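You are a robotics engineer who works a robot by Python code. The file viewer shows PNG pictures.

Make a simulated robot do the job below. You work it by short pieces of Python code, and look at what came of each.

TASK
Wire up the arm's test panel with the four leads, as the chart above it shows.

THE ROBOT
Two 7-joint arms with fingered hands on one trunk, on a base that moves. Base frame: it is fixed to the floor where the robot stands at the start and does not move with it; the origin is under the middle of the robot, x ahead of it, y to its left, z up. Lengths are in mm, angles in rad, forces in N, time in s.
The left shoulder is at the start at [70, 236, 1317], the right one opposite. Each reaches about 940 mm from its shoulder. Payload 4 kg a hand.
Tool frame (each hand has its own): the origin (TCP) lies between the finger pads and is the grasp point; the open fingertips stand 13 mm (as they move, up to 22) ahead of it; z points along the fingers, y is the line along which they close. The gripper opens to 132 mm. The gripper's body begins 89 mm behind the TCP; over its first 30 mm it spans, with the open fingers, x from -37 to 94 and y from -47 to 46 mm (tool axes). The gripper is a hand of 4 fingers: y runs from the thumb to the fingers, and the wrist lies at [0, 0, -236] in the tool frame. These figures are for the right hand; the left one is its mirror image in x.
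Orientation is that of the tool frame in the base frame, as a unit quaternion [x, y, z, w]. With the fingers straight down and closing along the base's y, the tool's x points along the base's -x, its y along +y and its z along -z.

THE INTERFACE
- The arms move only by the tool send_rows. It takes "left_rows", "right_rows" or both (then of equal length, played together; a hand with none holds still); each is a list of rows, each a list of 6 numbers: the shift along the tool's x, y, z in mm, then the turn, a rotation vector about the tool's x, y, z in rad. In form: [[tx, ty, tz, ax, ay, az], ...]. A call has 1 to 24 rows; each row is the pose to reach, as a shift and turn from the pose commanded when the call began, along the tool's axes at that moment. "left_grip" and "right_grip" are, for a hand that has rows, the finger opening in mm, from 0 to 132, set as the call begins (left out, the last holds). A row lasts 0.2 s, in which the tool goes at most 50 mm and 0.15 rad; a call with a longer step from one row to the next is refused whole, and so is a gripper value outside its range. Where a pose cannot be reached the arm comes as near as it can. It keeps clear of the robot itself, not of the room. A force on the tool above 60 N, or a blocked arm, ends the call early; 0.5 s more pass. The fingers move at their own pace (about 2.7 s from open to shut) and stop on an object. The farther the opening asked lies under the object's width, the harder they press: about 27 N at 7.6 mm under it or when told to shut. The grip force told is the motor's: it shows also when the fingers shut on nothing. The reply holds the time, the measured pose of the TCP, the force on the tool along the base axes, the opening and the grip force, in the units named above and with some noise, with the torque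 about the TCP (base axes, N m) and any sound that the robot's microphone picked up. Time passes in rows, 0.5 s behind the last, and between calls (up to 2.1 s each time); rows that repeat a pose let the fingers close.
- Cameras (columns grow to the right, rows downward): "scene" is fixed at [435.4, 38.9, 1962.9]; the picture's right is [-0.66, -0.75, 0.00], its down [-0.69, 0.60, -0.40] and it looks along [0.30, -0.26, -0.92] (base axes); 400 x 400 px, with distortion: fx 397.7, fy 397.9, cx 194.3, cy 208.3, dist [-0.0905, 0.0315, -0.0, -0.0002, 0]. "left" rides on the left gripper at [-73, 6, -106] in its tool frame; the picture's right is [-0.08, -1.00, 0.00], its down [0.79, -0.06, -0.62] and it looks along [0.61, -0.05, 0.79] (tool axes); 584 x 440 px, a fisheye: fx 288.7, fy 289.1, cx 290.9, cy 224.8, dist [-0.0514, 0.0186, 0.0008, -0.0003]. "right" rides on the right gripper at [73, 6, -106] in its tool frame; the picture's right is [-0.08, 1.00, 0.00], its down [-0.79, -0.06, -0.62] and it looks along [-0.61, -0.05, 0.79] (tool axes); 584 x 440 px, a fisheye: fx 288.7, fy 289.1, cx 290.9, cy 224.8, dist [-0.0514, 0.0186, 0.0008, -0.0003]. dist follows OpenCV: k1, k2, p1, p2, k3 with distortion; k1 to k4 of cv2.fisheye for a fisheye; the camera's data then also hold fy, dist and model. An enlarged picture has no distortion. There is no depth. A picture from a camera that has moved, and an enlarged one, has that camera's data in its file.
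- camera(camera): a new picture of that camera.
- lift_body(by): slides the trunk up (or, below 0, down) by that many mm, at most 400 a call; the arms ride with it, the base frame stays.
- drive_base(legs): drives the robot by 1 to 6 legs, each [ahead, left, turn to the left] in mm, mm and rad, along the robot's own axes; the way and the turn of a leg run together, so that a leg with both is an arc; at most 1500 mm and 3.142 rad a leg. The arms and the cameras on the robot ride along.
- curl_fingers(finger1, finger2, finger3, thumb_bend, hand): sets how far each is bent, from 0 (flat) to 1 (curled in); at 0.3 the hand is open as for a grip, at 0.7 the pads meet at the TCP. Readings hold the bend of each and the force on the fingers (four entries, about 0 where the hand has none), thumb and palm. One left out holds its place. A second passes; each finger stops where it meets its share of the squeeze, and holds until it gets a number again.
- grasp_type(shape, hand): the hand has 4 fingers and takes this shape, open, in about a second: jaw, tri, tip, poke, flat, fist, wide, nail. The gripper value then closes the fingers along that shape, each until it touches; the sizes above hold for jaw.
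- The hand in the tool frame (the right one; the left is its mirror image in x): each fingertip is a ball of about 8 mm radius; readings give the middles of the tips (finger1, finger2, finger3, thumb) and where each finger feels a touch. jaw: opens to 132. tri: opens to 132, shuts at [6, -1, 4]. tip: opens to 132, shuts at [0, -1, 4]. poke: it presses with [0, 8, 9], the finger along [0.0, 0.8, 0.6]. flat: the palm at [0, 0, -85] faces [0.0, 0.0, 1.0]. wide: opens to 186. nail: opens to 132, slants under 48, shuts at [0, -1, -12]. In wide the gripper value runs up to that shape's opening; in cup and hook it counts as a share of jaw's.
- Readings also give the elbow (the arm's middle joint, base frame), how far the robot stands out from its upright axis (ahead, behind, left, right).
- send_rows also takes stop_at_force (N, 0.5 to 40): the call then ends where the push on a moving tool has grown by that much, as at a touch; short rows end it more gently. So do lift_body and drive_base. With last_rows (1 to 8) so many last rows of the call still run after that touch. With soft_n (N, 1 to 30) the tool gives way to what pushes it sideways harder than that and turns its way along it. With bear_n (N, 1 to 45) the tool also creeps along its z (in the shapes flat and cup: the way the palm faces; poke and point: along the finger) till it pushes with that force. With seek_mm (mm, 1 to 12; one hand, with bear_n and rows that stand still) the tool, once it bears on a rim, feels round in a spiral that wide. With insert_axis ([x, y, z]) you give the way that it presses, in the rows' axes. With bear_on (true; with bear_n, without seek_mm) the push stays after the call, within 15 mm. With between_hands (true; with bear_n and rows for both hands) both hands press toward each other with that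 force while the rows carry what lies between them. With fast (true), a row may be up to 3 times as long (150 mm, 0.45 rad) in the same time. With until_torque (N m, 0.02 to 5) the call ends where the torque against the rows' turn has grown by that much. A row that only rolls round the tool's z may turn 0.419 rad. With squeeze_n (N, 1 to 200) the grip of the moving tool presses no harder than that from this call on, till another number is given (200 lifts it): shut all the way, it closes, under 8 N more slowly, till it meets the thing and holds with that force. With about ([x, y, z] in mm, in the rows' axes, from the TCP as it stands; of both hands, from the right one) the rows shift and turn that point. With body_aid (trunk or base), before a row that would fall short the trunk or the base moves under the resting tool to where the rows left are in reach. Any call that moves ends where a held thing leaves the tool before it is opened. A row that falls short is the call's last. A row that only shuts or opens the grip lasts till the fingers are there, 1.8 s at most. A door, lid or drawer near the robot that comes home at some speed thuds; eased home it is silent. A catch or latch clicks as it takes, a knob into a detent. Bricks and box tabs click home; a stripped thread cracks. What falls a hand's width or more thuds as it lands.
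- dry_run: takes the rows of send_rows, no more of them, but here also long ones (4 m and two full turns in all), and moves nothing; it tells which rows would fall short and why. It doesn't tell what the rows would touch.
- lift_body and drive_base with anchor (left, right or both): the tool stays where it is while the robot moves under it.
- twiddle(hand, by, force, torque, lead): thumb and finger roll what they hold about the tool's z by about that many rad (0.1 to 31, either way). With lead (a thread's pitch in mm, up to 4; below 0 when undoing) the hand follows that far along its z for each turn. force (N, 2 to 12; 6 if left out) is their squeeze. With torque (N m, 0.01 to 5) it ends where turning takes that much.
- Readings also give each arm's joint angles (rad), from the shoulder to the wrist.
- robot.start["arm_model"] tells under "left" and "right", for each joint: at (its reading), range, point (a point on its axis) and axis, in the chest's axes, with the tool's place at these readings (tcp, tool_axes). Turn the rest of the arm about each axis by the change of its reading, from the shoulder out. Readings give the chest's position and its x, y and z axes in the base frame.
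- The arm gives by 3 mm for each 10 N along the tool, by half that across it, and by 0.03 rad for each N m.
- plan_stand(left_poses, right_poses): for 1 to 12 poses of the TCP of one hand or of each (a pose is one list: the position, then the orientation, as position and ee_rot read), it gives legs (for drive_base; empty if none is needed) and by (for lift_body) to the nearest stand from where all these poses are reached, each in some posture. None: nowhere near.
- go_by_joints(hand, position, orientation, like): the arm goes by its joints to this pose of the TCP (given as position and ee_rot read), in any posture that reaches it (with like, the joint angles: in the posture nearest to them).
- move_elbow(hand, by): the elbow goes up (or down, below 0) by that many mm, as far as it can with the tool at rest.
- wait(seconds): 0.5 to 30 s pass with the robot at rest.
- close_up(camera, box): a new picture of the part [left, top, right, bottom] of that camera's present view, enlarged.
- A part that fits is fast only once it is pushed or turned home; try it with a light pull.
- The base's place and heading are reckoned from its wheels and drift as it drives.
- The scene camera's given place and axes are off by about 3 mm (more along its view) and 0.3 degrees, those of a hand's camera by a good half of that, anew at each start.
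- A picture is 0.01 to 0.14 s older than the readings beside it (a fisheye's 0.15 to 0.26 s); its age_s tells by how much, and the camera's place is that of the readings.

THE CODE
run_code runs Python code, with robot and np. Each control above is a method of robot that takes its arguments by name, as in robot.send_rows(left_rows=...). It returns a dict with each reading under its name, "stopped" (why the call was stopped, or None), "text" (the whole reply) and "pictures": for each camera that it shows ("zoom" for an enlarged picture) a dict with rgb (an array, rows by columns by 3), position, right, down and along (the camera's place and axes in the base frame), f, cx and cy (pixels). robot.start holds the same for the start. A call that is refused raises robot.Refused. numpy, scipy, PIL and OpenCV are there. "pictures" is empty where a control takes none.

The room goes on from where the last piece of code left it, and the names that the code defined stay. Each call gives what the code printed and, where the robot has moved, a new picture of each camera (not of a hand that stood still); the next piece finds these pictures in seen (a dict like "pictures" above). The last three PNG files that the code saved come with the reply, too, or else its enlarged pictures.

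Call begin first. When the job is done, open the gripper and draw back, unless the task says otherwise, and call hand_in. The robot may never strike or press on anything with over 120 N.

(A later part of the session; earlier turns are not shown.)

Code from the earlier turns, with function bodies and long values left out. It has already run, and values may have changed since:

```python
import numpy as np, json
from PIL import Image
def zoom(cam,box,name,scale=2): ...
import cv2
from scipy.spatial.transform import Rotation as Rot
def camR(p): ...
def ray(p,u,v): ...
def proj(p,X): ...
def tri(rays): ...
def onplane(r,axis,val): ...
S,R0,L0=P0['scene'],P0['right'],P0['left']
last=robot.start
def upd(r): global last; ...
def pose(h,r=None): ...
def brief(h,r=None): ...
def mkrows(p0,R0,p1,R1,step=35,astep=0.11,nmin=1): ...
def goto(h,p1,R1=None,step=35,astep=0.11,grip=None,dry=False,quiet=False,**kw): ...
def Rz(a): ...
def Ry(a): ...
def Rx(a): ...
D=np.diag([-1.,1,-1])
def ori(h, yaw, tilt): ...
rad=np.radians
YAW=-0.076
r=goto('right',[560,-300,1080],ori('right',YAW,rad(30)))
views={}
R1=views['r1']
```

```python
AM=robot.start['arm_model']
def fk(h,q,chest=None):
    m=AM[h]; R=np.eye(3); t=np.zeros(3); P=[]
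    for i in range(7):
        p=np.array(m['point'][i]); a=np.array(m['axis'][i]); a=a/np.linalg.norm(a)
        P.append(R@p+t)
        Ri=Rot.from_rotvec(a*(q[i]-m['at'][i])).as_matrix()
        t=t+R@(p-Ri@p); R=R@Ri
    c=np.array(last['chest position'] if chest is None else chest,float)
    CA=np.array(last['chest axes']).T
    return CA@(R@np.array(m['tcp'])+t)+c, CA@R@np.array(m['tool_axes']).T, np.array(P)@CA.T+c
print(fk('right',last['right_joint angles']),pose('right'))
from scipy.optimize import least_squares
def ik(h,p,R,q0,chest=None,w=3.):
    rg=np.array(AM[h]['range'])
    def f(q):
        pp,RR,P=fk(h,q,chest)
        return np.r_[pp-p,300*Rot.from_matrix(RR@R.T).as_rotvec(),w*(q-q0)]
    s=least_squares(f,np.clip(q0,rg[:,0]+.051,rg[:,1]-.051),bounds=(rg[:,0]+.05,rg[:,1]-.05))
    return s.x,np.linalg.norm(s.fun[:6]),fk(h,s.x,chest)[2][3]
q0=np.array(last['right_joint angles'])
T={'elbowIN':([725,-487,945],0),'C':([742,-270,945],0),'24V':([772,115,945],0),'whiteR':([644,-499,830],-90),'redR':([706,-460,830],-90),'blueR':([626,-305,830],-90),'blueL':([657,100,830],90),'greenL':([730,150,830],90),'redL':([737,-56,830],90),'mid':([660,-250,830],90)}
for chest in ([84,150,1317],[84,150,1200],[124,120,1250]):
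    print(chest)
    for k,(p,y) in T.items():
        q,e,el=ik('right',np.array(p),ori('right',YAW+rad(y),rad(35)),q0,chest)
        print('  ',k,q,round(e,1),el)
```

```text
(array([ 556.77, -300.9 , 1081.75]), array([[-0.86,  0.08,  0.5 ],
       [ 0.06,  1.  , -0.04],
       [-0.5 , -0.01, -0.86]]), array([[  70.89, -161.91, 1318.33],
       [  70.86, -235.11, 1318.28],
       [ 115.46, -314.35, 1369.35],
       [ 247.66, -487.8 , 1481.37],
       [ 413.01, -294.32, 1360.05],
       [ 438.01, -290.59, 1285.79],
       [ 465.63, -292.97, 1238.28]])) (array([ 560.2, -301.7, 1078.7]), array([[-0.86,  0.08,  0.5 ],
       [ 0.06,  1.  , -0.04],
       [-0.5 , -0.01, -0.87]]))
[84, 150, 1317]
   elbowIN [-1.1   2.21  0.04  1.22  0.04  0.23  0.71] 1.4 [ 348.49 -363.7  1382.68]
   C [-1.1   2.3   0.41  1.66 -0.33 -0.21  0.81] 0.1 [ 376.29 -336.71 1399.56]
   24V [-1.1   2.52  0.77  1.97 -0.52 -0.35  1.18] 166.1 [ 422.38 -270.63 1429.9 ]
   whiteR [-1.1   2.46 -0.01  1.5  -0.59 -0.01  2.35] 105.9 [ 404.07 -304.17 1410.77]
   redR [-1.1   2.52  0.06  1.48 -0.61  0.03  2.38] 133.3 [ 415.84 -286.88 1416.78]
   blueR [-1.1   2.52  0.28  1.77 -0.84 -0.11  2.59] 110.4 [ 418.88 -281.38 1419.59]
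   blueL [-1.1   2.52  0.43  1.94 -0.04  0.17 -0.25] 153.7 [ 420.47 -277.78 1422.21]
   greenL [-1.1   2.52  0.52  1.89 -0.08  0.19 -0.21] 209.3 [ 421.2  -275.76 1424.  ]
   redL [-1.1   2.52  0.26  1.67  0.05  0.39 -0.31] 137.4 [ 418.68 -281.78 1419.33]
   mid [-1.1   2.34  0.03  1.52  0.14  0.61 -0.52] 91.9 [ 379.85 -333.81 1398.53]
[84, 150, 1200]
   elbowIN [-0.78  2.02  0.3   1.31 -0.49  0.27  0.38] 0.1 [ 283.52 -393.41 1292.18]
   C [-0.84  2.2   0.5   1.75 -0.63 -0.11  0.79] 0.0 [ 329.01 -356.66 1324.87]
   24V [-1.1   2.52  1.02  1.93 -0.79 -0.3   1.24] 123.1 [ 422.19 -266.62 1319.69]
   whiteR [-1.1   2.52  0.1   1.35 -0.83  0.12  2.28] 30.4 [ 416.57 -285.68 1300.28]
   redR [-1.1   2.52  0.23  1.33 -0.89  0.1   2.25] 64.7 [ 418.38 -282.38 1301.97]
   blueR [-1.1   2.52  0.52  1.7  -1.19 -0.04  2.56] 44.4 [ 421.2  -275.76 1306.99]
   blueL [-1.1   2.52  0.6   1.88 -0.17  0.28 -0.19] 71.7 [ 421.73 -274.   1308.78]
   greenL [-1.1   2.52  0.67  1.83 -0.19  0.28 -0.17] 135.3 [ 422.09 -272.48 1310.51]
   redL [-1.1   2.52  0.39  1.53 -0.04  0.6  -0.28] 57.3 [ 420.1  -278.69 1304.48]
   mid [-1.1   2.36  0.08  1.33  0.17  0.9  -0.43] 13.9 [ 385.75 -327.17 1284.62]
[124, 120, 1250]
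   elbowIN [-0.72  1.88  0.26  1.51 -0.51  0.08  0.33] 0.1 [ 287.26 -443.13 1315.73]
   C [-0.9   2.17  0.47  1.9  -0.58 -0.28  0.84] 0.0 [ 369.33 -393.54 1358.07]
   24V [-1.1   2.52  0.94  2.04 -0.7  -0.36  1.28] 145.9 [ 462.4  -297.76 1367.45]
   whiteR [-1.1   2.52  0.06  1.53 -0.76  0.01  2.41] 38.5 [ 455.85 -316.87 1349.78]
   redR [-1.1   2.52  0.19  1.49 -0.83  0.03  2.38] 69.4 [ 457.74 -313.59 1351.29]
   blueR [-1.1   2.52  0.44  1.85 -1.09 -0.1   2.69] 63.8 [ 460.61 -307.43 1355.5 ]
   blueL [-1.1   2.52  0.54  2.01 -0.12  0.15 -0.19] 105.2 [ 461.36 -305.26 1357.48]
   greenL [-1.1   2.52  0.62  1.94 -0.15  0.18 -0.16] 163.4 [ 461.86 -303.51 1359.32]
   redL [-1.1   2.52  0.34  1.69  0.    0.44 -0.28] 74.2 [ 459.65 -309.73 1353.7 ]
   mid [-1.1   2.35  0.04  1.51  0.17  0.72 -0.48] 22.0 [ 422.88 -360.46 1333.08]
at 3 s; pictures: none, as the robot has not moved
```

```python
import time
def ikm(h,p,R,q0,chest=None):
    rg=np.array(AM[h]['range']); mid=rg.mean(1); half=(rg[:,1]-rg[:,0])/2
    def f(q):
        pp,RR,P=fk(h,q,chest)
        return np.r_[pp-p,300*Rot.from_matrix(RR@R.T).as_rotvec(),3*((q-mid)/half)**3]
    s=least_squares(f,np.clip(q0,rg[:,0]+.021,rg[:,1]-.021),bounds=(rg[:,0]+.02,rg[:,1]-.02),max_nfev=60)
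    return s.x,np.linalg.norm(s.fun[:6]),fk(h,s.x,chest)[2][3],np.min(np.minimum(s.x-rg[:,0],rg[:,1]-s.x))
t0=time.time()
for chest in ([64,150,1250],[64,150,1100],[64,150,980]):
    print(chest)
    for k,(p,y) in T.items():
        for q0 in ([-0.3,2.0,0.6,1.5,-0.8,0.3,0.8],[1.3,0.7,1.5,1.3,0,0.5,0]):
            q,e,el,m=ikm('right',np.array(p),ori('right',YAW+rad(y),rad(35)),np.array(q0),chest)
            print('  ',k,q,round(e,1),el,round(m,2))
print(time.time()-t0)
```

```text
[64, 150, 1250]
   elbowIN [-0.97  2.15  0.19  1.21 -0.22  0.31  0.57] 0.1 [ 308.26 -372.19 1334.56] 0.18
   elbowIN [ 1.71  0.32  1.97  1.02  1.09 -0.25  1.85] 0.0 [ 449.2  -220.8  1282.72] 0.38
   C [-0.98  2.29  0.46  1.65 -0.48 -0.11  0.81] 0.0 [ 342.95 -337.97 1359.83] 0.17
   C [ 1.93 -0.2   2.23  1.61  0.82 -0.27  1.82] 0.0 [ 460.2   -39.32 1352.03] 0.2
   24V [-1.13  2.55  0.93  1.88 -0.67 -0.32  1.2 ] 134.8 [ 410.66 -259.02 1361.08] 0.02
   24V [ 1.51 -0.34  2.31  0.05  0.86  0.87  2.98] 105.5 [ 463.1     8.82 1208.44] 0.02
   whiteR [-1.13  2.55  0.03  1.37 -0.68  0.11  2.35] 63.4 [ 403.63 -279.08 1344.01] 0.02
   whiteR [ 1.67  0.17  2.55  1.09 -0.03  0.5   2.98] 3.3 [ 469.75 -161.83 1258.12] 0.02
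   redR [-1.13  2.55  0.15  1.34 -0.74  0.1   2.32] 94.9 [ 405.5  -275.79 1345.28] 0.02
   redR [ 1.58  0.14  2.55  0.84 -0.04  0.7   2.98] 24.5 [ 471.26 -151.88 1228.45] 0.02
   blueR [-1.13  2.55  0.42  1.66 -1.03 -0.05  2.56] 69.6 [ 408.59 -269.1  1349.37] 0.02
   blueR [ 1.85 -0.16  2.55  1.52  0.09  0.4   2.98] 88.6 [ 468.94  -45.74 1321.28] 0.02
   blueL [-1.13  2.55  0.53  1.84 -0.1   0.26 -0.21] 101.5 [ 409.48 -266.55 1351.55] 0.02
   blueL [ 1.73 -0.36  2.55  1.3   1.19 -0.02  0.7 ] 0.1 [ 461.04   20.7  1277.62] 0.02
   greenL [-1.13  2.55  0.62  1.79 -0.14  0.26 -0.18] 162.6 [ 410.   -264.74 1353.35] 0.02
   greenL [ 1.49 -0.34  2.23  0.67  1.27 -0.11  1.21] 0.1 [ 462.84    7.48 1203.66] 0.06
   redL [-1.13  2.55  0.34  1.53  0.03  0.53 -0.26] 90.9 [ 407.75 -271.17 1347.88] 0.02
   redL [1.44 0.16 2.55 0.42 1.37 0.29 0.97] 0.4 [ 463.22 -157.81 1179.  ] 0.02
   mid [-1.13  2.39  0.07  1.37  0.19  0.78 -0.42] 49.7 [ 373.29 -321.24 1329.85] 0.02
   mid [1.51 0.45 2.55 0.64 1.45 0.39 0.59] 10.6 [ 433.07 -251.18 1206.59] 0.02
[64, 150, 1100]
   elbowIN [-0.66  2.14  0.29  1.21 -0.63  0.42  0.39] 0.0 [ 271.63 -373.45 1234.9 ] 0.43
   elbowIN [2.11 0.34 2.06 1.09 1.08 0.15 1.72] 0.0 [ 410.73 -227.45 1249.59] 0.39
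   C [-0.7   2.25  0.58  1.66 -0.8   0.06  0.79] 0.0 [ 299.44 -344.36 1259.65] 0.32
   C [ 2.24 -0.21  2.21  1.65  0.9   0.02  1.78] 0.0 [ 412.72  -36.84 1298.4 ] 0.19
   24V [-1.13  2.55  1.28  1.81 -1.02 -0.24  1.21] 103.5 [ 409.05 -254.91 1221.08] 0.02
   24V [ 1.9  -0.38  2.43  0.35  1.1   0.84  2.98] 99.5 [ 449.46   25.47 1185.47] 0.02
   whiteR [-1.11  2.51  0.35  1.1  -1.16  0.18  2.01] 0.1 [ 399.16 -281.97 1200.68] 0.04
   whiteR [1.99 0.09 2.44 1.3  0.02 0.59 2.88] 0.0 [ 454.09 -136.13 1217.61] 0.12
   redR [-1.13  2.55  0.45  1.07 -1.18  0.16  2.02] 33.2 [ 408.85 -268.42 1199.92] 0.02
   redR [ 1.91  0.08  2.52  1.07 -0.06  0.76  2.91] 0.0 [ 463.35 -130.97 1190.71] 0.04
   blueR [-1.09  2.55  0.7   1.54 -1.45  0.03  2.42] 14.9 [ 405.65 -263.02 1217.14] 0.02
   blueR [ 2.15 -0.27  2.55  1.67  0.06  0.57  2.98] 49.3 [ 427.81  -10.74 1265.51] 0.02
   blueL [-1.13  2.55  0.85  1.71 -0.41  0.47 -0.18] 18.5 [ 410.68 -260.3  1209.  ] 0.02
   blueL [ 2.05 -0.38  2.55  1.46  1.35  0.13  0.76] 6.5 [ 433.46   28.19 1229.22] 0.02
   greenL [-1.13  2.55  0.87  1.68 -0.36  0.43 -0.15] 87.6 [ 410.69 -259.88 1209.65] 0.02
   greenL [ 1.9  -0.35  2.55  1.    1.31  0.18  1.08] 0.0 [ 452.86   16.61 1183.61] 0.02
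   redL [-1.13  2.55  0.6   1.3  -0.27  0.86 -0.34] 11.6 [ 409.9  -265.12 1202.96] 0.02
   redL [1.85 0.07 2.55 0.86 1.44 0.41 0.88] 0.1 [ 468.98 -127.56 1168.8 ] 0.02
   mid [-0.99  2.31  0.3   1.26 -0.28  1.08 -0.64] 0.1 [ 347.92 -334.21 1208.67] 0.17
   mid [1.94 0.43 2.55 0.98 1.45 0.66 0.55] 6.4 [ 426.47 -246.7  1185.91] 0.02
[64, 150, 980]
   elbowIN [-0.56  2.27  0.32  1.04 -0.82  0.62  0.32] 0.0 [ 276.95 -345.37 1159.17] 0.3
   elbowIN [2.33 0.39 2.12 0.94 1.09 0.47 1.79] 0.0 [ 367.08 -242.78 1181.06] 0.38
   C [-0.55  2.33  0.64  1.53 -0.98  0.27  0.73] 0.0 [ 284.25 -323.67 1181.86] 0.24
   C [ 2.41 -0.2   2.16  1.52  1.    0.26  1.87] 0.0 [ 373.23  -42.29 1226.33] 0.2
   24V [-1.13  2.55  1.55  1.72 -1.26 -0.18  1.14] 107.5 [ 406.1  -253.79 1109.18] 0.02
   24V [ 2.16 -0.38  2.53  0.48  1.19  0.9   2.98] 72.5 [ 417.29   27.89 1142.32] 0.02
   whiteR [-0.91  2.55  0.33  1.06 -1.32  0.28  1.85] 0.1 [ 379.81 -271.4  1135.83] 0.02
   whiteR [2.19 0.05 2.37 1.32 0.02 0.75 2.77] 0.0 [ 424.77 -123.62 1162.1 ] 0.19
   redR [-1.08  2.55  0.68  0.87 -1.45  0.08  1.75] 24.7 [ 404.28 -263.5  1099.61] 0.02
   redR [ 1.61  0.26  2.55  0.05 -1.13  1.52  1.84] 35.9 [ 461.69 -190.94  968.22] 0.02
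   blueR [-0.76  2.55  0.57  1.64 -1.45  0.19  2.33] 37.7 [ 354.34 -265.69 1176.21] 0.02
   blueR [ 2.36 -0.33  2.55  1.68  0.04  0.76  2.98] 15.1 [ 383.54   12.22 1198.95] 0.02
   blueL [-1.05  2.55  1.08  1.62 -0.71  0.64 -0.19] 0.1 [ 399.65 -256.85 1118.46] 0.02
   blueL [ 2.28 -0.38  2.55  1.47  1.45  0.26  0.9 ] 6.7 [ 396.13   28.19 1174.98] 0.02
   greenL [-1.13  2.55  1.15  1.56 -0.65  0.56 -0.19] 61.4 [ 409.9  -256.03 1097.5 ] 0.02
   greenL [ 2.09 -0.34  2.55  0.99  1.45  0.26  1.22] 4.3 [ 432.02   13.09 1124.08] 0.02
   redL [-1.08  2.55  0.92  1.15 -0.85  0.98 -0.64] 0.6 [ 404.63 -259.16 1105.1 ] 0.02
   redL [2.12 0.02 2.55 1.07 1.45 0.5  0.9 ] 20.5 [ 438.63 -109.89 1140.18] 0.02
   mid [-0.76  2.36  0.29  1.25 -0.53  1.23 -0.71] 0.1 [ 324.43 -324.3  1142.44] 0.21
   mid [2.23 0.42 2.55 1.1  1.45 0.84 0.63] 17.7 [ 390.7  -243.1  1148.91] 0.02
9.42197847366333
at 3 s; pictures: none, as the robot has not moved
```

```python
def rodr(a,th):
    K=np.array([[0,-a[2],a[1]],[a[2],0,-a[0]],[-a[1],a[0],0]]); return np.eye(3)+np.sin(th)*K+(1-np.cos(th))*K@K
MM={h:dict(P=np.array(AM[h]['point']),A=np.array(AM[h]['axis'])/np.linalg.norm(AM[h]['axis'],axis=1)[:,None],at=np.array(AM[h]['at']),rg=np.array(AM[h]['range']),tcp=np.array(AM[h]['tcp']),T=np.array(AM[h]['tool_axes']).T) for h in('left','right')}
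def fkc(h,q):
    m=MM[h];R=np.eye(3);t=np.zeros(3);P=[];A=[]
    for i in range(7):
        p=m['P'][i];P.append(R@p+t);A.append(R@m['A'][i])
        Ri=rodr(m['A'][i],q[i]-m['at'][i]);t=t+R@(p-Ri@p);R=R@Ri
    return R@m['tcp']+t,R@m['T'],np.array(P),np.array(A)
def ikf(h,p,R,q0,n=40):
    m=MM[h];rg=m['rg'];mid=rg.mean(1);half=(rg[:,1]-rg[:,0])/2;q=np.array(q0,float)
    for it in range(n):
        pp,RR,P,A=fkc(h,q)
        e=np.r_[(p-pp)/300,Rot.from_matrix(R@RR.T).as_rotvec()]
        J=np.vstack([np.cross(A,pp-P).T/300,A.T])
        Ji=J.T@np.linalg.inv(J@J.T+1e-4*np.eye(6))
        g=-0.25*((q-mid)/half)**9/half if it<n-5 else np.zeros(7)
        dq=Ji@e+(np.eye(7)-Ji@J)@g
        dq*=min(1,0.4/max(1e-9,abs(dq).max())); q=np.clip(q+dq,rg[:,0],rg[:,1])
    return q,np.linalg.norm(e)*300,P[3],np.min(np.minimum(q-rg[:,0],rg[:,1]-q))
F1=[-0.5,2.1,0.5,1.5,-0.7,0.3,0.8];F2=[2.0,0.4,2.0,1.3,0.7,0.3,1.7]
pairs={'1':([626,-305,830],-90,[735,-371,945]),'2':([650,0,830],90,[742,-270,945]),'3':([692,-339,830],-90,[725,-487,945]),'6':([685,-92,830],90,[765,25,945]),'8':([737,-56,830],90,[772,115,945]),'5':([660,-330,830],-90,[754,-121,945])}
t0=time.time()
for k,(a,y,b) in pairs.items():
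  for fam,q0 in (('F1',F1),('F2',F2)):
    res=[]
    for cx in (4,84,164):
      for cy in (0,100,200,300,400):
        for cz in (1050,1150,1250):
            c=np.array([cx,cy,cz])
            qb,eb,elb,mb=ikf('right',np.array(b)-c,ori('right',YAW,rad(35)),q0,25)
            if eb>1 or mb<.05: continue
            qa,ea,ela,ma=ikf('right',np.array(a)-c,ori('right',YAW+rad(y),rad(35)),qb,25)
            if ea>1: continue
            res.append((round(min(ma,mb),2),tuple(c),round(min((ela+c)[1],(elb+c)[1])),qa,qb))
    res.sort(key=lambda r:-r[0])
    print(k,fam)
    for r in res[:3]: print('    ',r[0],list(map(int,r[1])),*r[2:])
print(time.time()-t0)
```

```text
1 F1
     0.24 [164, 400, 1050] -139 [-0.65  2.23  0.13  1.5  -1.23 -0.01  1.94] [-0.53  2.06  0.14  0.87 -0.75  0.72  0.05]
     0.23 [164, 300, 1150] -271 [-0.92  2.3   0.28  1.7  -1.19 -0.12  2.32] [-0.28  1.82  0.1   1.4  -0.8   0.23  0.13]
     0.22 [164, 400, 1150] -156 [-0.93  2.16  0.26  1.45 -1.12 -0.13  2.  ] [-0.65  1.94  0.17  0.97 -0.58  0.59  0.1 ]
1 F2
     0.23 [164, 400, 1050] -100 [2.12 0.08 2.19 1.64 0.22 0.38 2.77] [2.27 0.79 2.17 0.68 1.12 0.55 1.62]
     0.18 [164, 400, 1150] -97 [1.97 0.17 2.34 1.58 0.1  0.26 2.82] [2.05 0.78 2.16 0.76 1.1  0.29 1.56]
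     0.13 [164, 300, 1050] -93 [ 2.21 -0.14  2.3   1.87  0.15  0.35  2.87] [2.35 0.39 1.99 1.3  1.09 0.27 1.47]
2 F1
     0.49 [164, 400, 1050] -151 [-0.49  2.07  0.14  1.67 -0.72  0.93 -0.88] [-0.23  1.98  0.14  1.33 -0.91  0.39  0.17]
     0.47 [164, 300, 1050] -254 [-0.55  2.09  0.29  1.89 -0.61  0.75 -0.61] [-0.13  1.96  0.18  1.65 -0.97  0.2   0.4 ]
     0.38 [164, 400, 1150] -168 [-0.77  2.07  0.16  1.63 -0.48  0.82 -0.85] [-0.33  1.85  0.13  1.39 -0.77  0.25  0.16]
2 F2
     0.17 [164, 400, 1050] 6 [2.31 0.38 2.39 1.59 1.22 0.77 0.12] [2.34 0.39 2.   1.28 1.09 0.27 1.49]
     0.15 [164, 300, 1050] 2 [2.32 0.11 2.41 1.82 1.24 0.57 0.14] [2.36 0.1  2.   1.64 1.07 0.15 1.46]
     0.14 [4, 100, 1250] -81 [ 1.57 -0.22  2.34  0.91  1.32 -0.02  0.89] [ 1.9  -0.25  2.3   1.43  0.71 -0.15  2.  ]
3 F1
     0.16 [164, 300, 1050] -240 [-0.85  2.4   0.31  1.4  -1.27  0.09  2.06] [-0.56  2.06  0.12  0.81 -0.74  0.78  0.03]
     0.07 [164, 300, 1150] -257 [-1.09  2.38  0.37  1.36 -1.14  0.    2.14] [-0.67  1.94  0.16  0.92 -0.57  0.64  0.08]
     0.06 [164, 200, 1150] -373 [-1.09  2.49  0.46  1.54 -1.25 -0.    2.39] [-0.22  1.79  0.07  1.37 -0.83  0.25  0.08]
3 F2
     0.1 [164, 300, 1050] -216 [ 2.11 -0.04  2.29  1.56  0.17  0.51  2.9 ] [2.27 0.87 2.24 0.58 1.11 0.63 1.61]
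     0.06 [164, 300, 1150] -213 [1.95 0.05 2.43 1.5  0.05 0.39 2.94] [2.04 0.85 2.2  0.66 1.11 0.34 1.58]
     0.03 [164, 200, 1050] -208 [ 2.22 -0.21  2.47  1.74  0.04  0.52  2.97] [2.36 0.44 1.99 1.26 1.1  0.29 1.46]
6 F1
     0.36 [164, 400, 1050] -116 [-0.72  2.19  0.12  1.28 -0.64  1.2  -1.03] [-0.43  2.21  0.53  1.97 -0.95  0.05  0.95]
     0.21 [164, 300, 1150] -224 [-0.91  2.13  0.28  1.53 -0.44  0.86 -0.81] [-0.79  2.35  0.72  2.08 -0.9  -0.23  1.23]
     0.2 [164, 300, 1050] -230 [-0.69  2.09  0.38  1.55 -0.8   0.93 -0.91] [-0.6   2.36  0.79  2.03 -1.04 -0.    1.22]
6 F2
8 F1
     0.21 [164, 400, 1050] -97 [-0.89  2.26  0.3   1.18 -0.6   1.21 -0.92] [-0.6   2.35  0.77  2.01 -1.02  0.    1.18]
     0.04 [164, 400, 1150] -99 [-1.11  2.25  0.27  1.15 -0.23  1.12 -0.73] [-0.78  2.34  0.69  2.05 -0.88 -0.22  1.19]
8 F2
5 F1
     0.28 [164, 400, 1050] -145 [-0.8   2.28  0.2   1.28 -1.18  0.07  1.85] [-0.22  2.02  0.27  1.75 -0.95  0.16  0.54]
     0.19 [164, 300, 1050] -224 [-0.74  2.38  0.22  1.57 -1.25  0.07  2.14] [-0.32  2.12  0.42  1.94 -0.95  0.07  0.83]
     0.16 [164, 300, 1150] -236 [-0.99  2.34  0.3   1.52 -1.14 -0.05  2.21] [-0.51  2.06  0.36  1.99 -0.79 -0.13  0.81]
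5 F2
     0.22 [164, 400, 1050] 85 [2.08 0.16 2.21 1.45 0.2  0.47 2.78] [ 2.36 -0.03  2.03  1.73  1.05  0.11  1.51]
     0.19 [84, 400, 1050] 61 [1.99 0.24 2.32 1.1  0.12 0.69 2.81] [2.25 0.02 2.09 1.42 1.02 0.15 1.73]
     0.16 [164, 400, 1150] 65 [1.91 0.23 2.33 1.39 0.13 0.36 2.84] [ 2.18  0.01  2.09  1.77  1.01 -0.1   1.45]
22.26240873336792
at 3 s; pictures: none, as the robot has not moved
```

```python
for nm,c,q in [('bin a',L0,(140,47)),('bin b',L0,(160,15)),('bin c',L0,(85,30)),('blue1',L0,(82,85)),('blue2',L0,(0,122)),('blue0',L0,(82,20)),('chair',L0,(65,188)),('bin R',R0,(482,105)),('bin R2',R0,(502,86)),('blueR',R0,(549,84)),('base f',L0,(310,108)),('base l',L0,(252,160))]:
    print(nm,onplane(ray(c,*q),2,0))
print('blue corner',*tri([ray(L0,82,85),ray(R0,549,84)]))
print('handle',*tri([ray(S,14,328),ray(R0,530,233)]))
goto('left',[400,300,1250],ori('left',rad(150),rad(20)),dry=True)
goto('left',[420,280,1250],Rz(rad(-70))@D,dry=True)
```

```text
bin a [596.78 904.97   0.  ]
bin b [754.92 788.32   0.  ]
bin c [ 768.53 1273.      0.  ]
blue1 [ 442.   1331.08    0.  ]
blue2 [ 334.03 2332.28    0.  ]
blue0 [ 834.79 1293.64    0.  ]
chair [-269.22 1720.12    0.  ]
bin R [723.25 783.98  -0.  ]
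bin R2 [583.69 923.92   0.  ]
blueR [ 486.81 1372.99    0.  ]
base f [256.74  20.45   0.  ]
base l [-55.04 299.62   0.  ]
blue corner [ 470.81 1177.98  171.9 ] [8.71, 8.71]
handle [800.4  294.17 996.95] [1.49, 1.49]
every row is in reach
left fingertips at the last pose, as now bent (base frame): [[451.0, 355.0, 1236.0], [433.0, 366.0, 1244.0], [414.0, 377.0, 1252.0], [358.0, 236.0, 1245.0]]
left hand would fall short: row 11, 12 (row 11: joint 3, 7 at its end (1 is at the shoulder); short by 17.0 mm and 0.105 rad; another posture of the arm reaches the last pose; with body_aid the robot looks for a place from which the rows are in reach)
left fingertips at the last pose, as now bent (base frame): [[495.0, 285.0, 1244.0], [487.0, 307.0, 1244.0], [479.0, 328.0, 1244.0], [346.0, 255.0, 1245.0]]
at 3 s; pictures: scene
```

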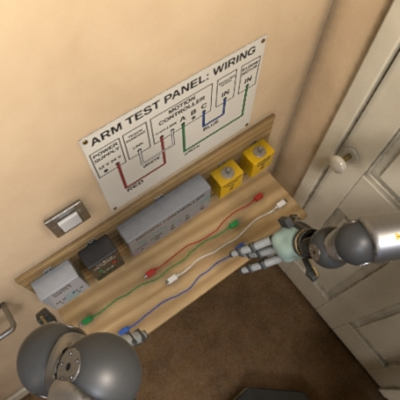

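```python
r=goto('left',[430,260,1290])
r=upd(robot.drive_base(legs=[[0,120,0]])); brief('right'); print(r['robot x, y, heading'],r['stands out'])
r=upd(robot.lift_body(by=-130,anchor='right')); brief('right'); print(r['chest position'],r['stands out'])
r=upd(robot.drive_base(legs=[[150,200,0]],anchor='right')); brief('right'); print(r['robot x, y, heading'],r['stands out'])
r=upd(robot.lift_body(by=-130,anchor='right')); brief('right'); brief('left'); print(r['chest position'],r['stands out'])
```

```text
left t 5.1 p [425.6, 263.8, 1292.1] F [0.2, 0.3, 0.9] T [0.01, -0.01, 0.02] w 131.8 0.1 stop None elb [173.6, 434.2, 1585.8] q [2.845, 0.668, -2.351, 1.991, -1.4, 0.883, -2.135]
   err [-4.4  3.8  2.1] [-0. -0. -0.]
right t 6.9 p [558.9, -179.3, 1079.9] F [-0.4, -0.2, -0.5] T [-0.01, -0.04, 0.02] w 131.9 0.1 stop None elb [246.1, -367.5, 1478.0] q [-0.719, 2.276, 0.597, 2.183, -0.887, -0.22, 1.206]
[-0.5, 120.8, 0.003] [593.0, 288.0, 517.0, 570.0]
right t 9.4 p [559.4, -181.5, 1080.2] F [-0.3, -0.5, 0.3] T [0.02, -0.01, -0.03] w 131.9 0.0 stop None elb [197.6, -364.6, 1401.7] q [-0.452, 2.292, 0.686, 2.131, -1.066, 0.096, 1.201]
[3.7, 121.1, 1191.6] [593.0, 288.0, 516.0, 566.0]
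right t 17.3 p [555.6, -180.7, 1079.0] F [0.5, -0.2, 0.3] T [0.0, 0.02, 0.01] w 131.9 0.1 stop None elb [129.8, -242.5, 1286.3] q [0.96, 1.988, -0.567, 2.243, -1.278, 0.197, 0.565]
[149.3, 324.7, -0.004] [525.0, 288.0, 514.0, 640.0]
right t 20.0 p [555.9, -181.9, 1079.0] F [0.7, 0.6, -0.5] T [-0.01, 0.01, -0.02] w 131.9 0.1 stop None elb [148.4, -216.9, 1216.0] q [0.606, 2.075, 0.023, 2.011, -1.463, 0.463, 0.511]
left t 20.0 p [572.6, 583.9, 1032.7] F [0.8, -0.5, -0.1] T [0.0, 0.03, 0.06] w 131.8 0.2 stop None elb [323.0, 756.6, 1328.4] q [2.838, 0.672, -2.349, 1.991, -1.4, 0.878, -2.135]
[148.6, 320.3, 1060.7] [525.0, 288.0, 515.0, 622.0]
at 20 s; pictures: scene, right, left
```

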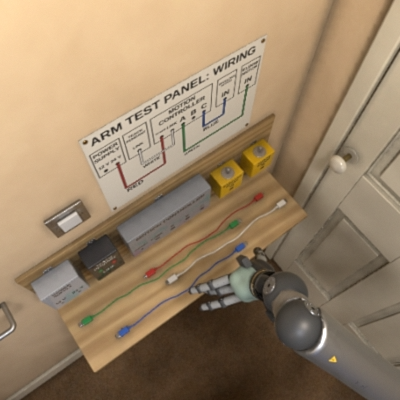

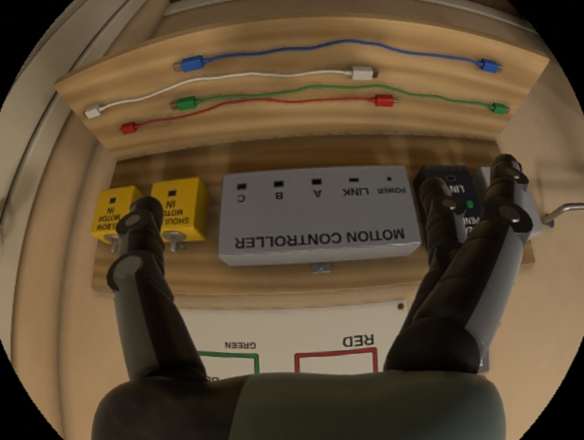

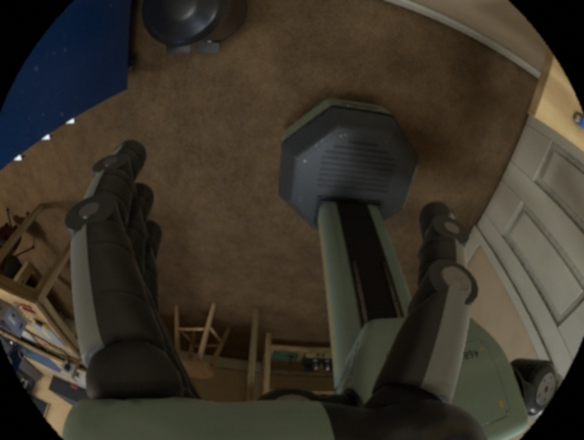

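```python
def fing(h='right'):
    print(last[h+'_shape'],'bend',last[h+'_bend'],'tips',last[h+'_fingertips'],'ff',last[h+'_finger forces'],'w',last[h+'_gripper_width'],last[h+'_gripper_force'])
Z6=[0.]*6
for g in (60,40,20):
    r=upd(robot.send_rows(right_rows=[Z6],right_grip=g)); r=upd(robot.wait(seconds=0.5)); fing()
Image.fromarray(robot.camera(camera='right')['pictures']['right']['rgb']).resize((1168,880),Image.LANCZOS).save('a.png')
r=upd(robot.curl_fingers(finger1=1,finger3=1,hand='right')); fing()
r=upd(robot.wait(seconds=2)); fing()
Image.fromarray(robot.camera(camera='right')['pictures']['right']['rgb']).resize((1168,880),Image.LANCZOS).save('b.png')
z=zoom('scene',[180,230,290,340],'c.png')
```

```text
tip bend [0.02, 0.52, 0.02, 0.51] tips [[22.9, 100.5, -11.0], [-0.4, 37.9, 4.7], [-23.1, 101.5, -10.9], [0.2, -40.0, 3.2]] ff [0.0, 0.0, 0.0, 0.0, 0.0, 0.0] w 60.8 0.0
tip bend [0.01, 0.58, 0.01, 0.58] tips [[23.1, 101.4, -12.5], [-0.4, 28.4, 5.0], [-22.5, 102.8, -12.4], [0.0, -29.8, 2.4]] ff [0.0, 0.0, 0.0, 0.0, 0.0, 0.0] w 41.5 0.2
tip bend [0.0, 0.64, 0.0, 0.64] tips [[23.6, 103.1, -11.8], [0.4, 18.6, 4.9], [-22.5, 102.8, -12.4], [0.3, -20.1, 4.3]] ff [0.1, 0.0, 0.1, 0.1, 0.0, 0.0] w 19.6 0.1
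fingers bend [0.4, 0.64, 0.4, 0.64] tips [[22.7, 54.2, 10.9], [0.4, 18.6, 4.9], [-23.1, 55.0, 10.7], [0.3, -20.1, 4.3]] ff [0.0, 0.0, 0.0, 0.1, 0.0, 0.0] w 63.7 0.0
fingers bend [0.85, 0.64, 0.86, 0.64] tips [[22.4, -18.8, -14.1], [0.4, 18.6, 4.9], [-23.4, -19.2, -15.0], [0.3, -20.1, 4.3]] ff [0.1, 0.0, 0.0, 0.0, 0.0, 0.0] w 14.0 0.0
at 30 s; pictures: scene, right, a.png, b.png, c.png
```

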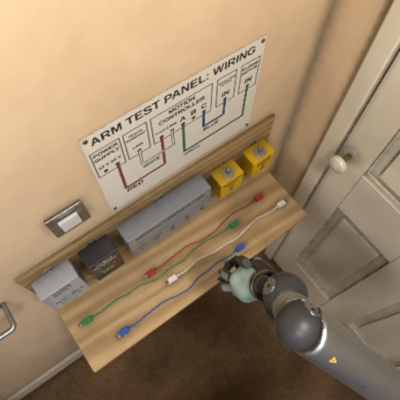

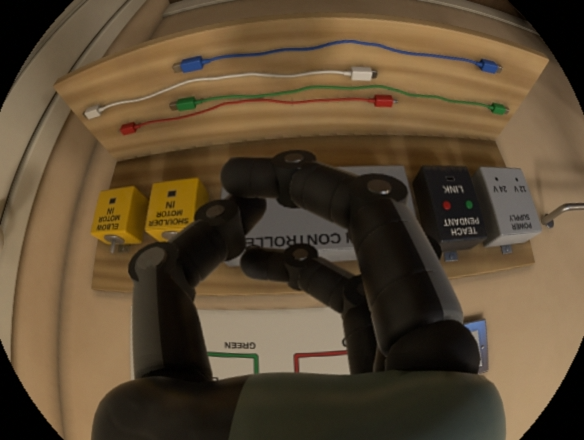

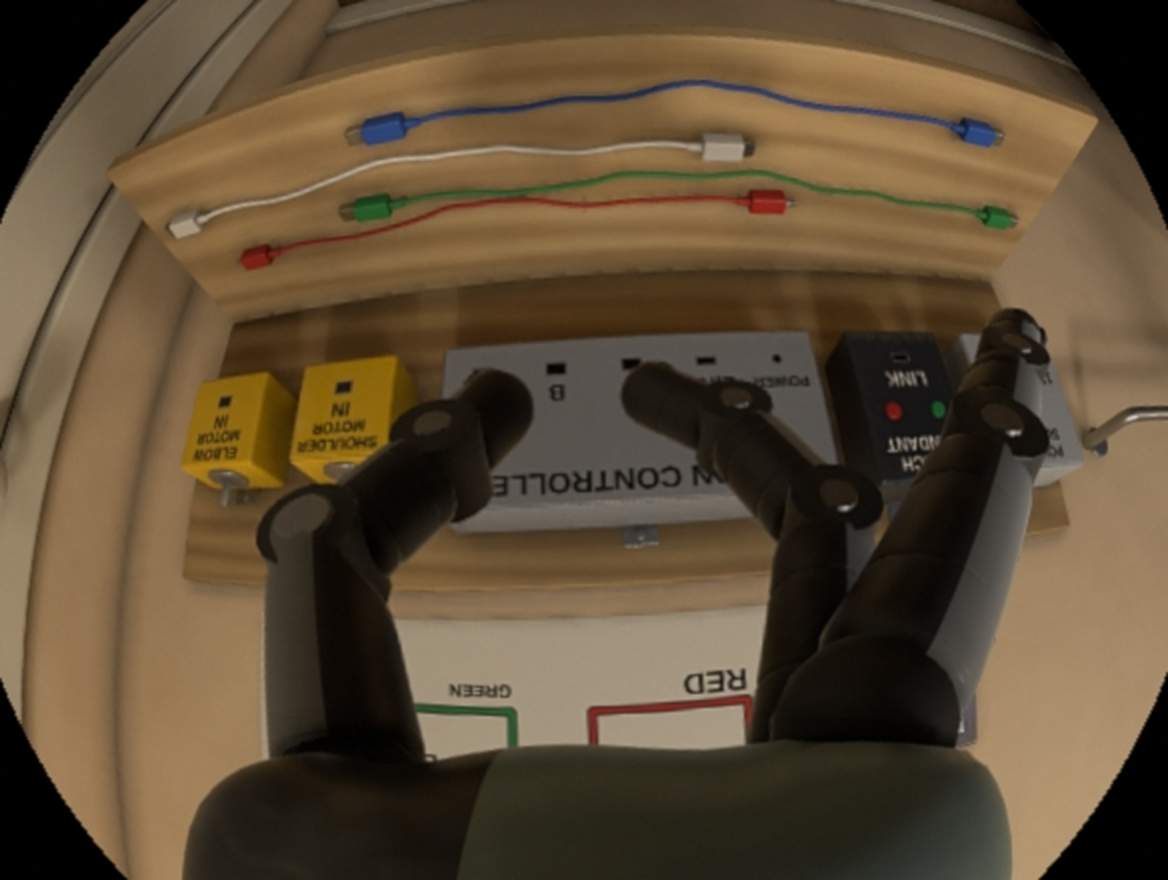

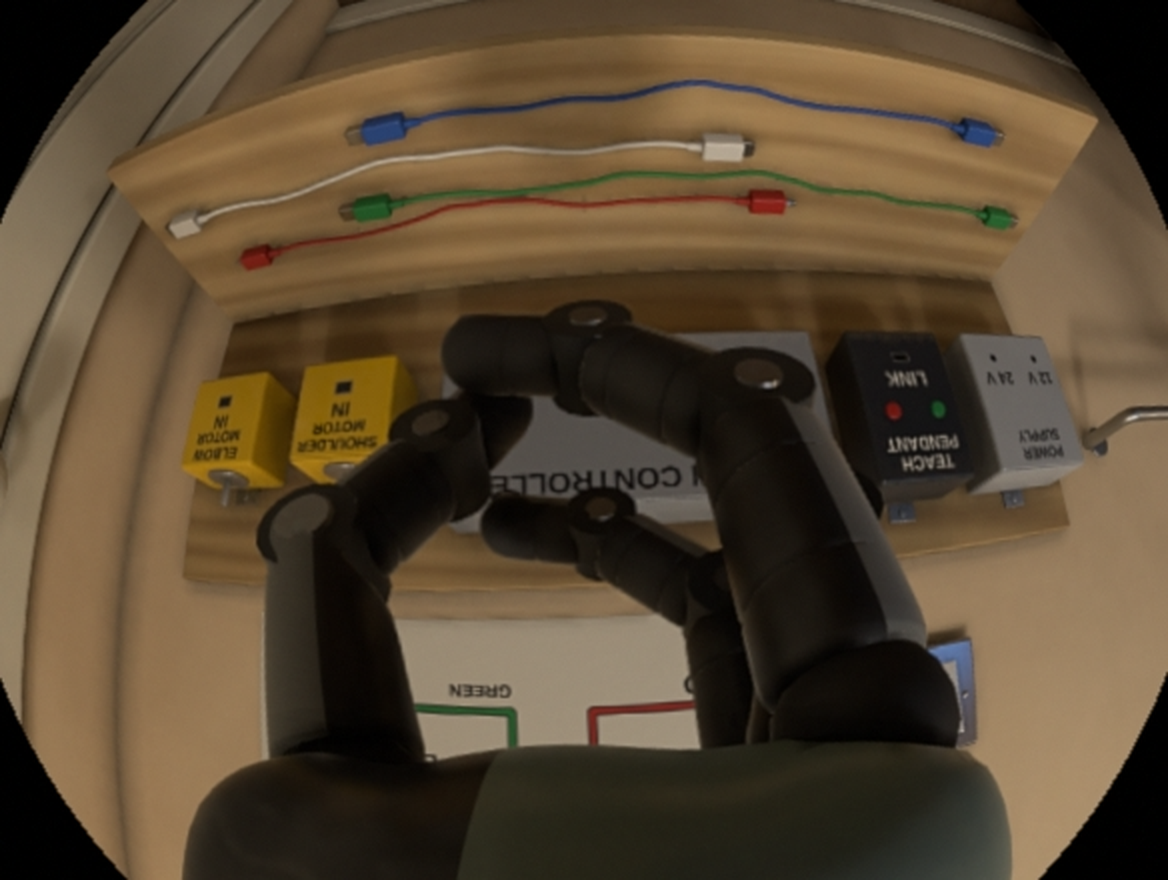

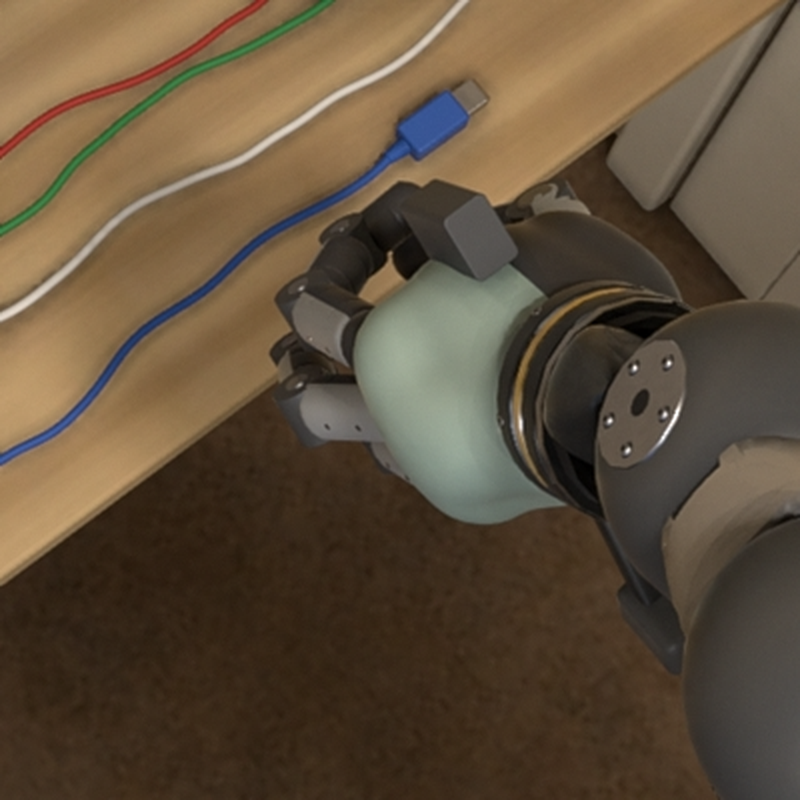

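```python
fing()
r=upd(robot.grasp_type(shape='tip',hand='right'))
r=upd(robot.send_rows(right_rows=[Z6],right_grip=40)); fing()
goto('left',[560,330,1000],ori('left',rad(-80),rad(40)),dry=True)
c=np.array(last['chest position'])
for p,y,t in (([560,330,1000],-80,40),([600,330,980],-75,45),([660,250,960],-85,45)):
    print(ikf('left',np.array(p)-c,ori('left',rad(y),rad(t)),last['left_joint angles']))
```

```text
fingers bend [0.85, 0.64, 0.86, 0.64] tips [[22.4, -18.8, -14.1], [0.4, 18.6, 4.9], [-23.4, -19.2, -15.0], [0.3, -20.1, 4.3]] ff [0.1, 0.0, 0.0, 0.0, 0.0, 0.0] w 14.0 0.0
tip bend [0.04, 0.59, 0.01, 0.58] tips [[23.5, 99.2, -8.6], [-0.9, 26.3, 4.8], [-22.4, 102.5, -12.3], [0.1, -29.5, 3.1]] ff [0.0, 0.0, 0.1, 0.0, 0.0, 0.1] w 39.3 0.1
every row is in reach
left fingertips at the last pose, as now bent (base frame): [[485.0, 332.0, 982.0], [488.0, 315.0, 997.0], [491.0, 297.0, 1012.0], [636.0, 341.0, 998.0]]
(array([ 2.18,  0.86, -1.66,  2.27, -0.84,  0.42,  0.36]), np.float64(1.2062554842561755e-13), array([272.8 , 478.97, 141.2 ]), np.float64(0.24499962416493926))
(array([ 2.08,  0.89, -1.69,  2.24, -0.77,  0.28,  0.32]), np.float64(8.919342470803827e-14), array([279.12, 487.06, 115.2 ]), np.float64(0.274170450741968))
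(array([ 1.9 ,  0.6 , -1.63,  1.88, -0.78,  0.36,  0.06]), np.float64(1.1406907585367224e-13), array([354.62, 405.68,  97.5 ]), np.float64(0.6369400262655747))
at 33 s; pictures: scene, right
```

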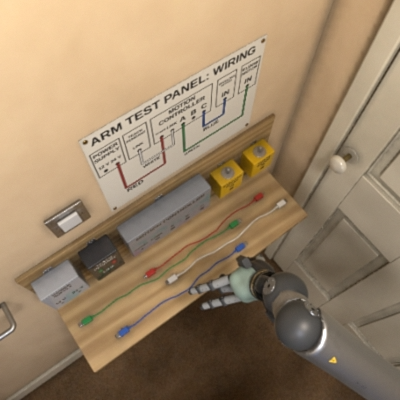

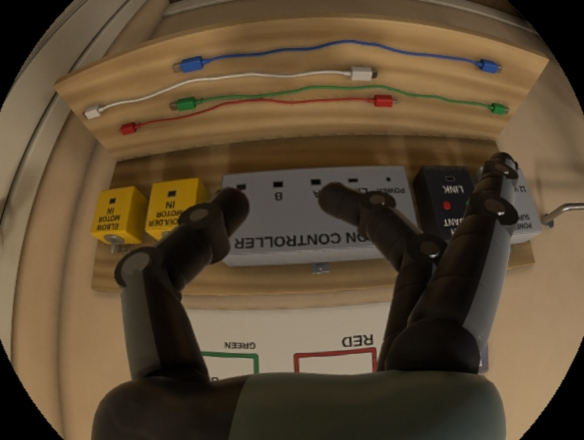

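```python
r=goto('left',[600,300,1000],ori('left',rad(-85),rad(40)))
upd(robot.wait(seconds=0.5))
def shot(cam): return robot.camera(camera=cam)['pictures'][cam]
def look(cam,X,half,name=None,scale=1,pic=None,flip=True):
    p=pic or shot(cam); u,v=proj(p,X); H,W=p['rgb'].shape[:2]
    u=min(max(u,half),W-half); v=min(max(v,half),H-half)
    z=robot.close_up(camera=cam,box=[int(round(u-half)),int(round(v-half)),int(round(u-half))+2*half,int(round(v-half))+2*half])['pictures']['zoom']
    if name: show(z,name,scale,flip and cam!='scene')
    return z
def show(z,name,scale=1,flip=True,marks=None,gain=1.5):
    a=np.clip(z['rgb'].astype(float)*gain,0,255).astype(np.uint8)
    if scale!=1: a=cv2.resize(a,None,fx=scale,fy=scale,interpolation=cv2.INTER_CUBIC)
    a=np.ascontiguousarray(a)
    for m in (marks if marks is not None else []):
        u,v=(proj(z,m)+.5)*scale-.5
        cv2.drawMarker(a,(int(round(u)),int(round(v))),(255,0,255),cv2.MARKER_CROSS,10,1)
    if flip: a=a[::-1,::-1]
    Image.fromarray(a).save(name)
p,R=pose('right')
z=look('left',p-100*R[:,2],90,'a.png',2)
print(z['rgb'].shape,z['f'])
```

```text
left t 37.2 p [598.3, 300.0, 1000.7] F [0.2, 0.2, -0.8] T [0.02, -0.01, -0.01] w 131.9 0.1 stop None elb [451.3, 767.7, 1205.7] q [2.138, 0.744, -1.682, 2.1, -0.805, 0.469, 0.23]
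   err [-1.7  0.   0.7] [-0.01  0.    0.  ]
(584, 584, 3) 585.4
at 38 s; pictures: scene, left, a.png
```

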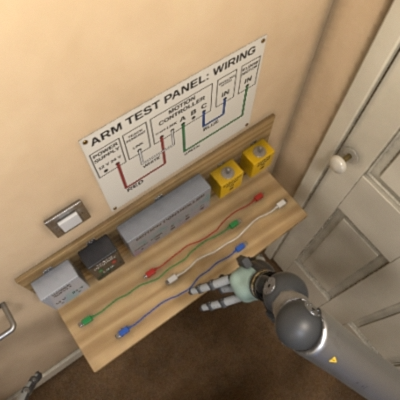

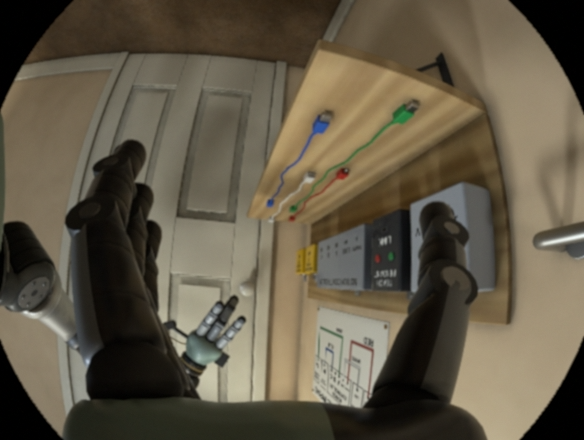

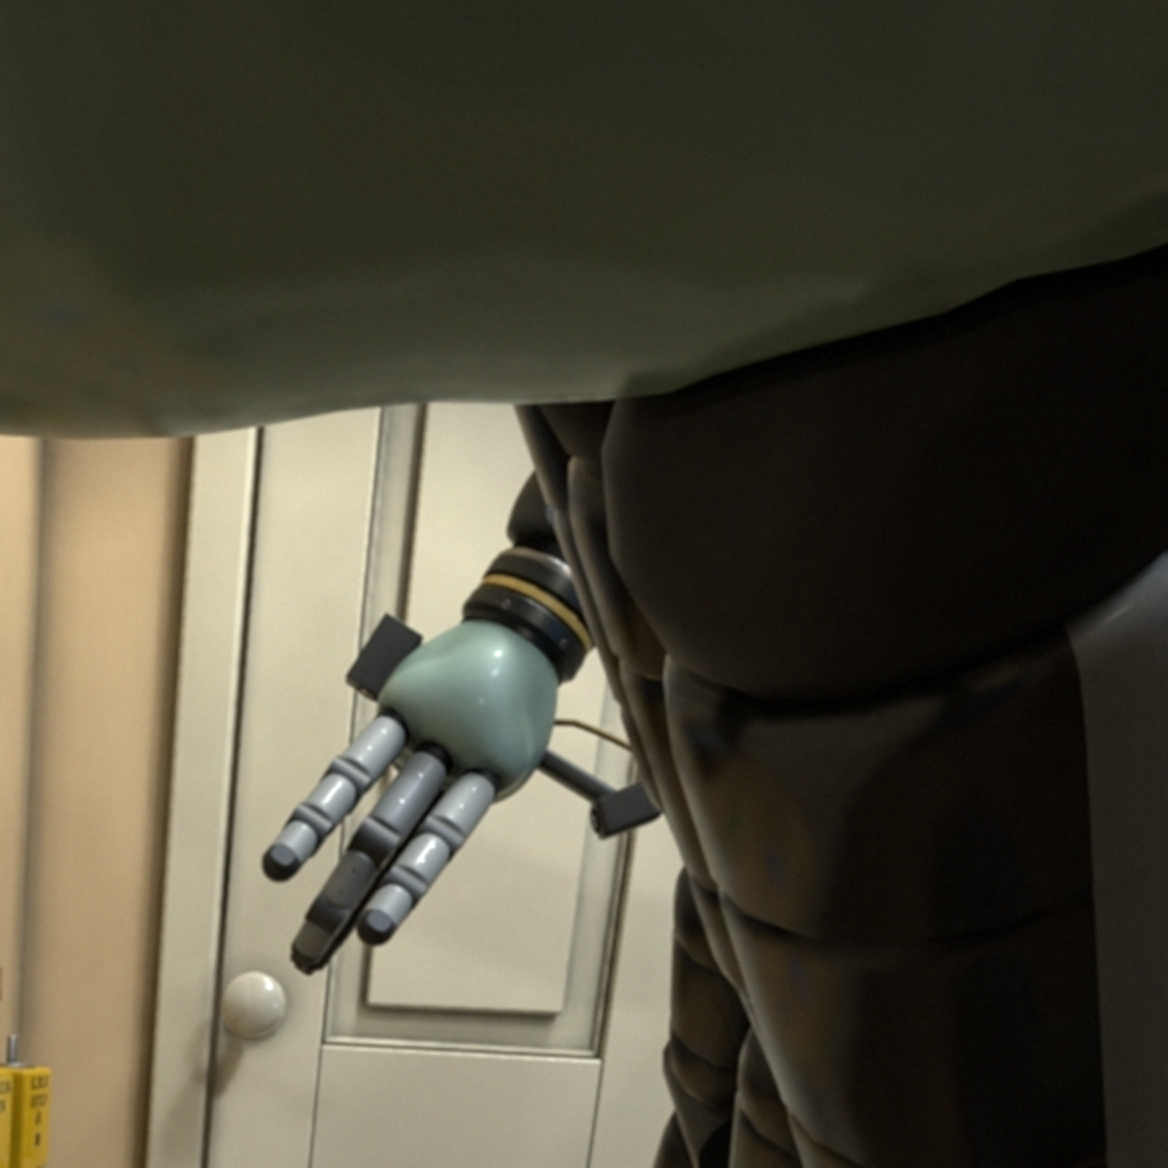

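```python
TILT=rad(33)
RI=ori('right',YAW,TILT)
e1=Rz(YAW)[:,0];e2=Rz(YAW)[:,1];ez=np.array([0,0,1.])
O=np.array([758.25,-270.3,946.])
def PW(a,b,c): return O+a*e1+b*e2+c*ez
def WP(X): d=np.array(X)-O; return np.array([d@e1,d@e2,d@ez]).T
SK={'elbow':PW(0,-218,0),'shoulder':PW(0,-102.5,0),'C':PW(0,0,0),'B':PW(0,50,0),'A':PW(0,100,0),'LINK':PW(0,150,0),'POWER':PW(0,200,0),'pend':PW(0,298,0),'24V':PW(0,395,0),'12V':PW(0,445,0)}
r=upd(robot.send_rows(right_rows=[Z6],right_grip=60))
goto('right',PW(-100,60,40),RI)
upd(robot.wait(seconds=0.5))
p=shot('right'); show(p,'a.png',2,marks=list(SK.values()))
views['s1']=p
goto('right',PW(-100,280,40),RI)
upd(robot.wait(seconds=0.5))
p=shot('right'); show(p,'b.png',2,marks=list(SK.values()))
views['s2']=p
```

```text
right t 40.2 p [662.5, -203.6, 986.5] F [0.3, 0.7, 0.4] T [-0.01, -0.03, -0.06] w 59.3 0.0 stop None elb [205.9, -228.2, 1217.3] q [0.264, 2.028, -0.058, 1.925, -1.066, 0.237, 0.548]
   err [-0.59 -0.72  0.5 ] [ 0. -0. -0.]
right t 43.3 p [682.5, 15.5, 985.9] F [-0.3, -0.2, -0.3] T [0.03, -0.01, 0.01] w 59.4 0.0 stop None elb [294.5, -146.8, 1309.1] q [-0.188, 2.363, 0.485, 2.224, -0.937, 0.164, 1.251]
   err [ 2.7  -0.98 -0.1 ] [-0. -0.  0.]
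at 44 s; pictures: scene, right, a.png, b.png
```

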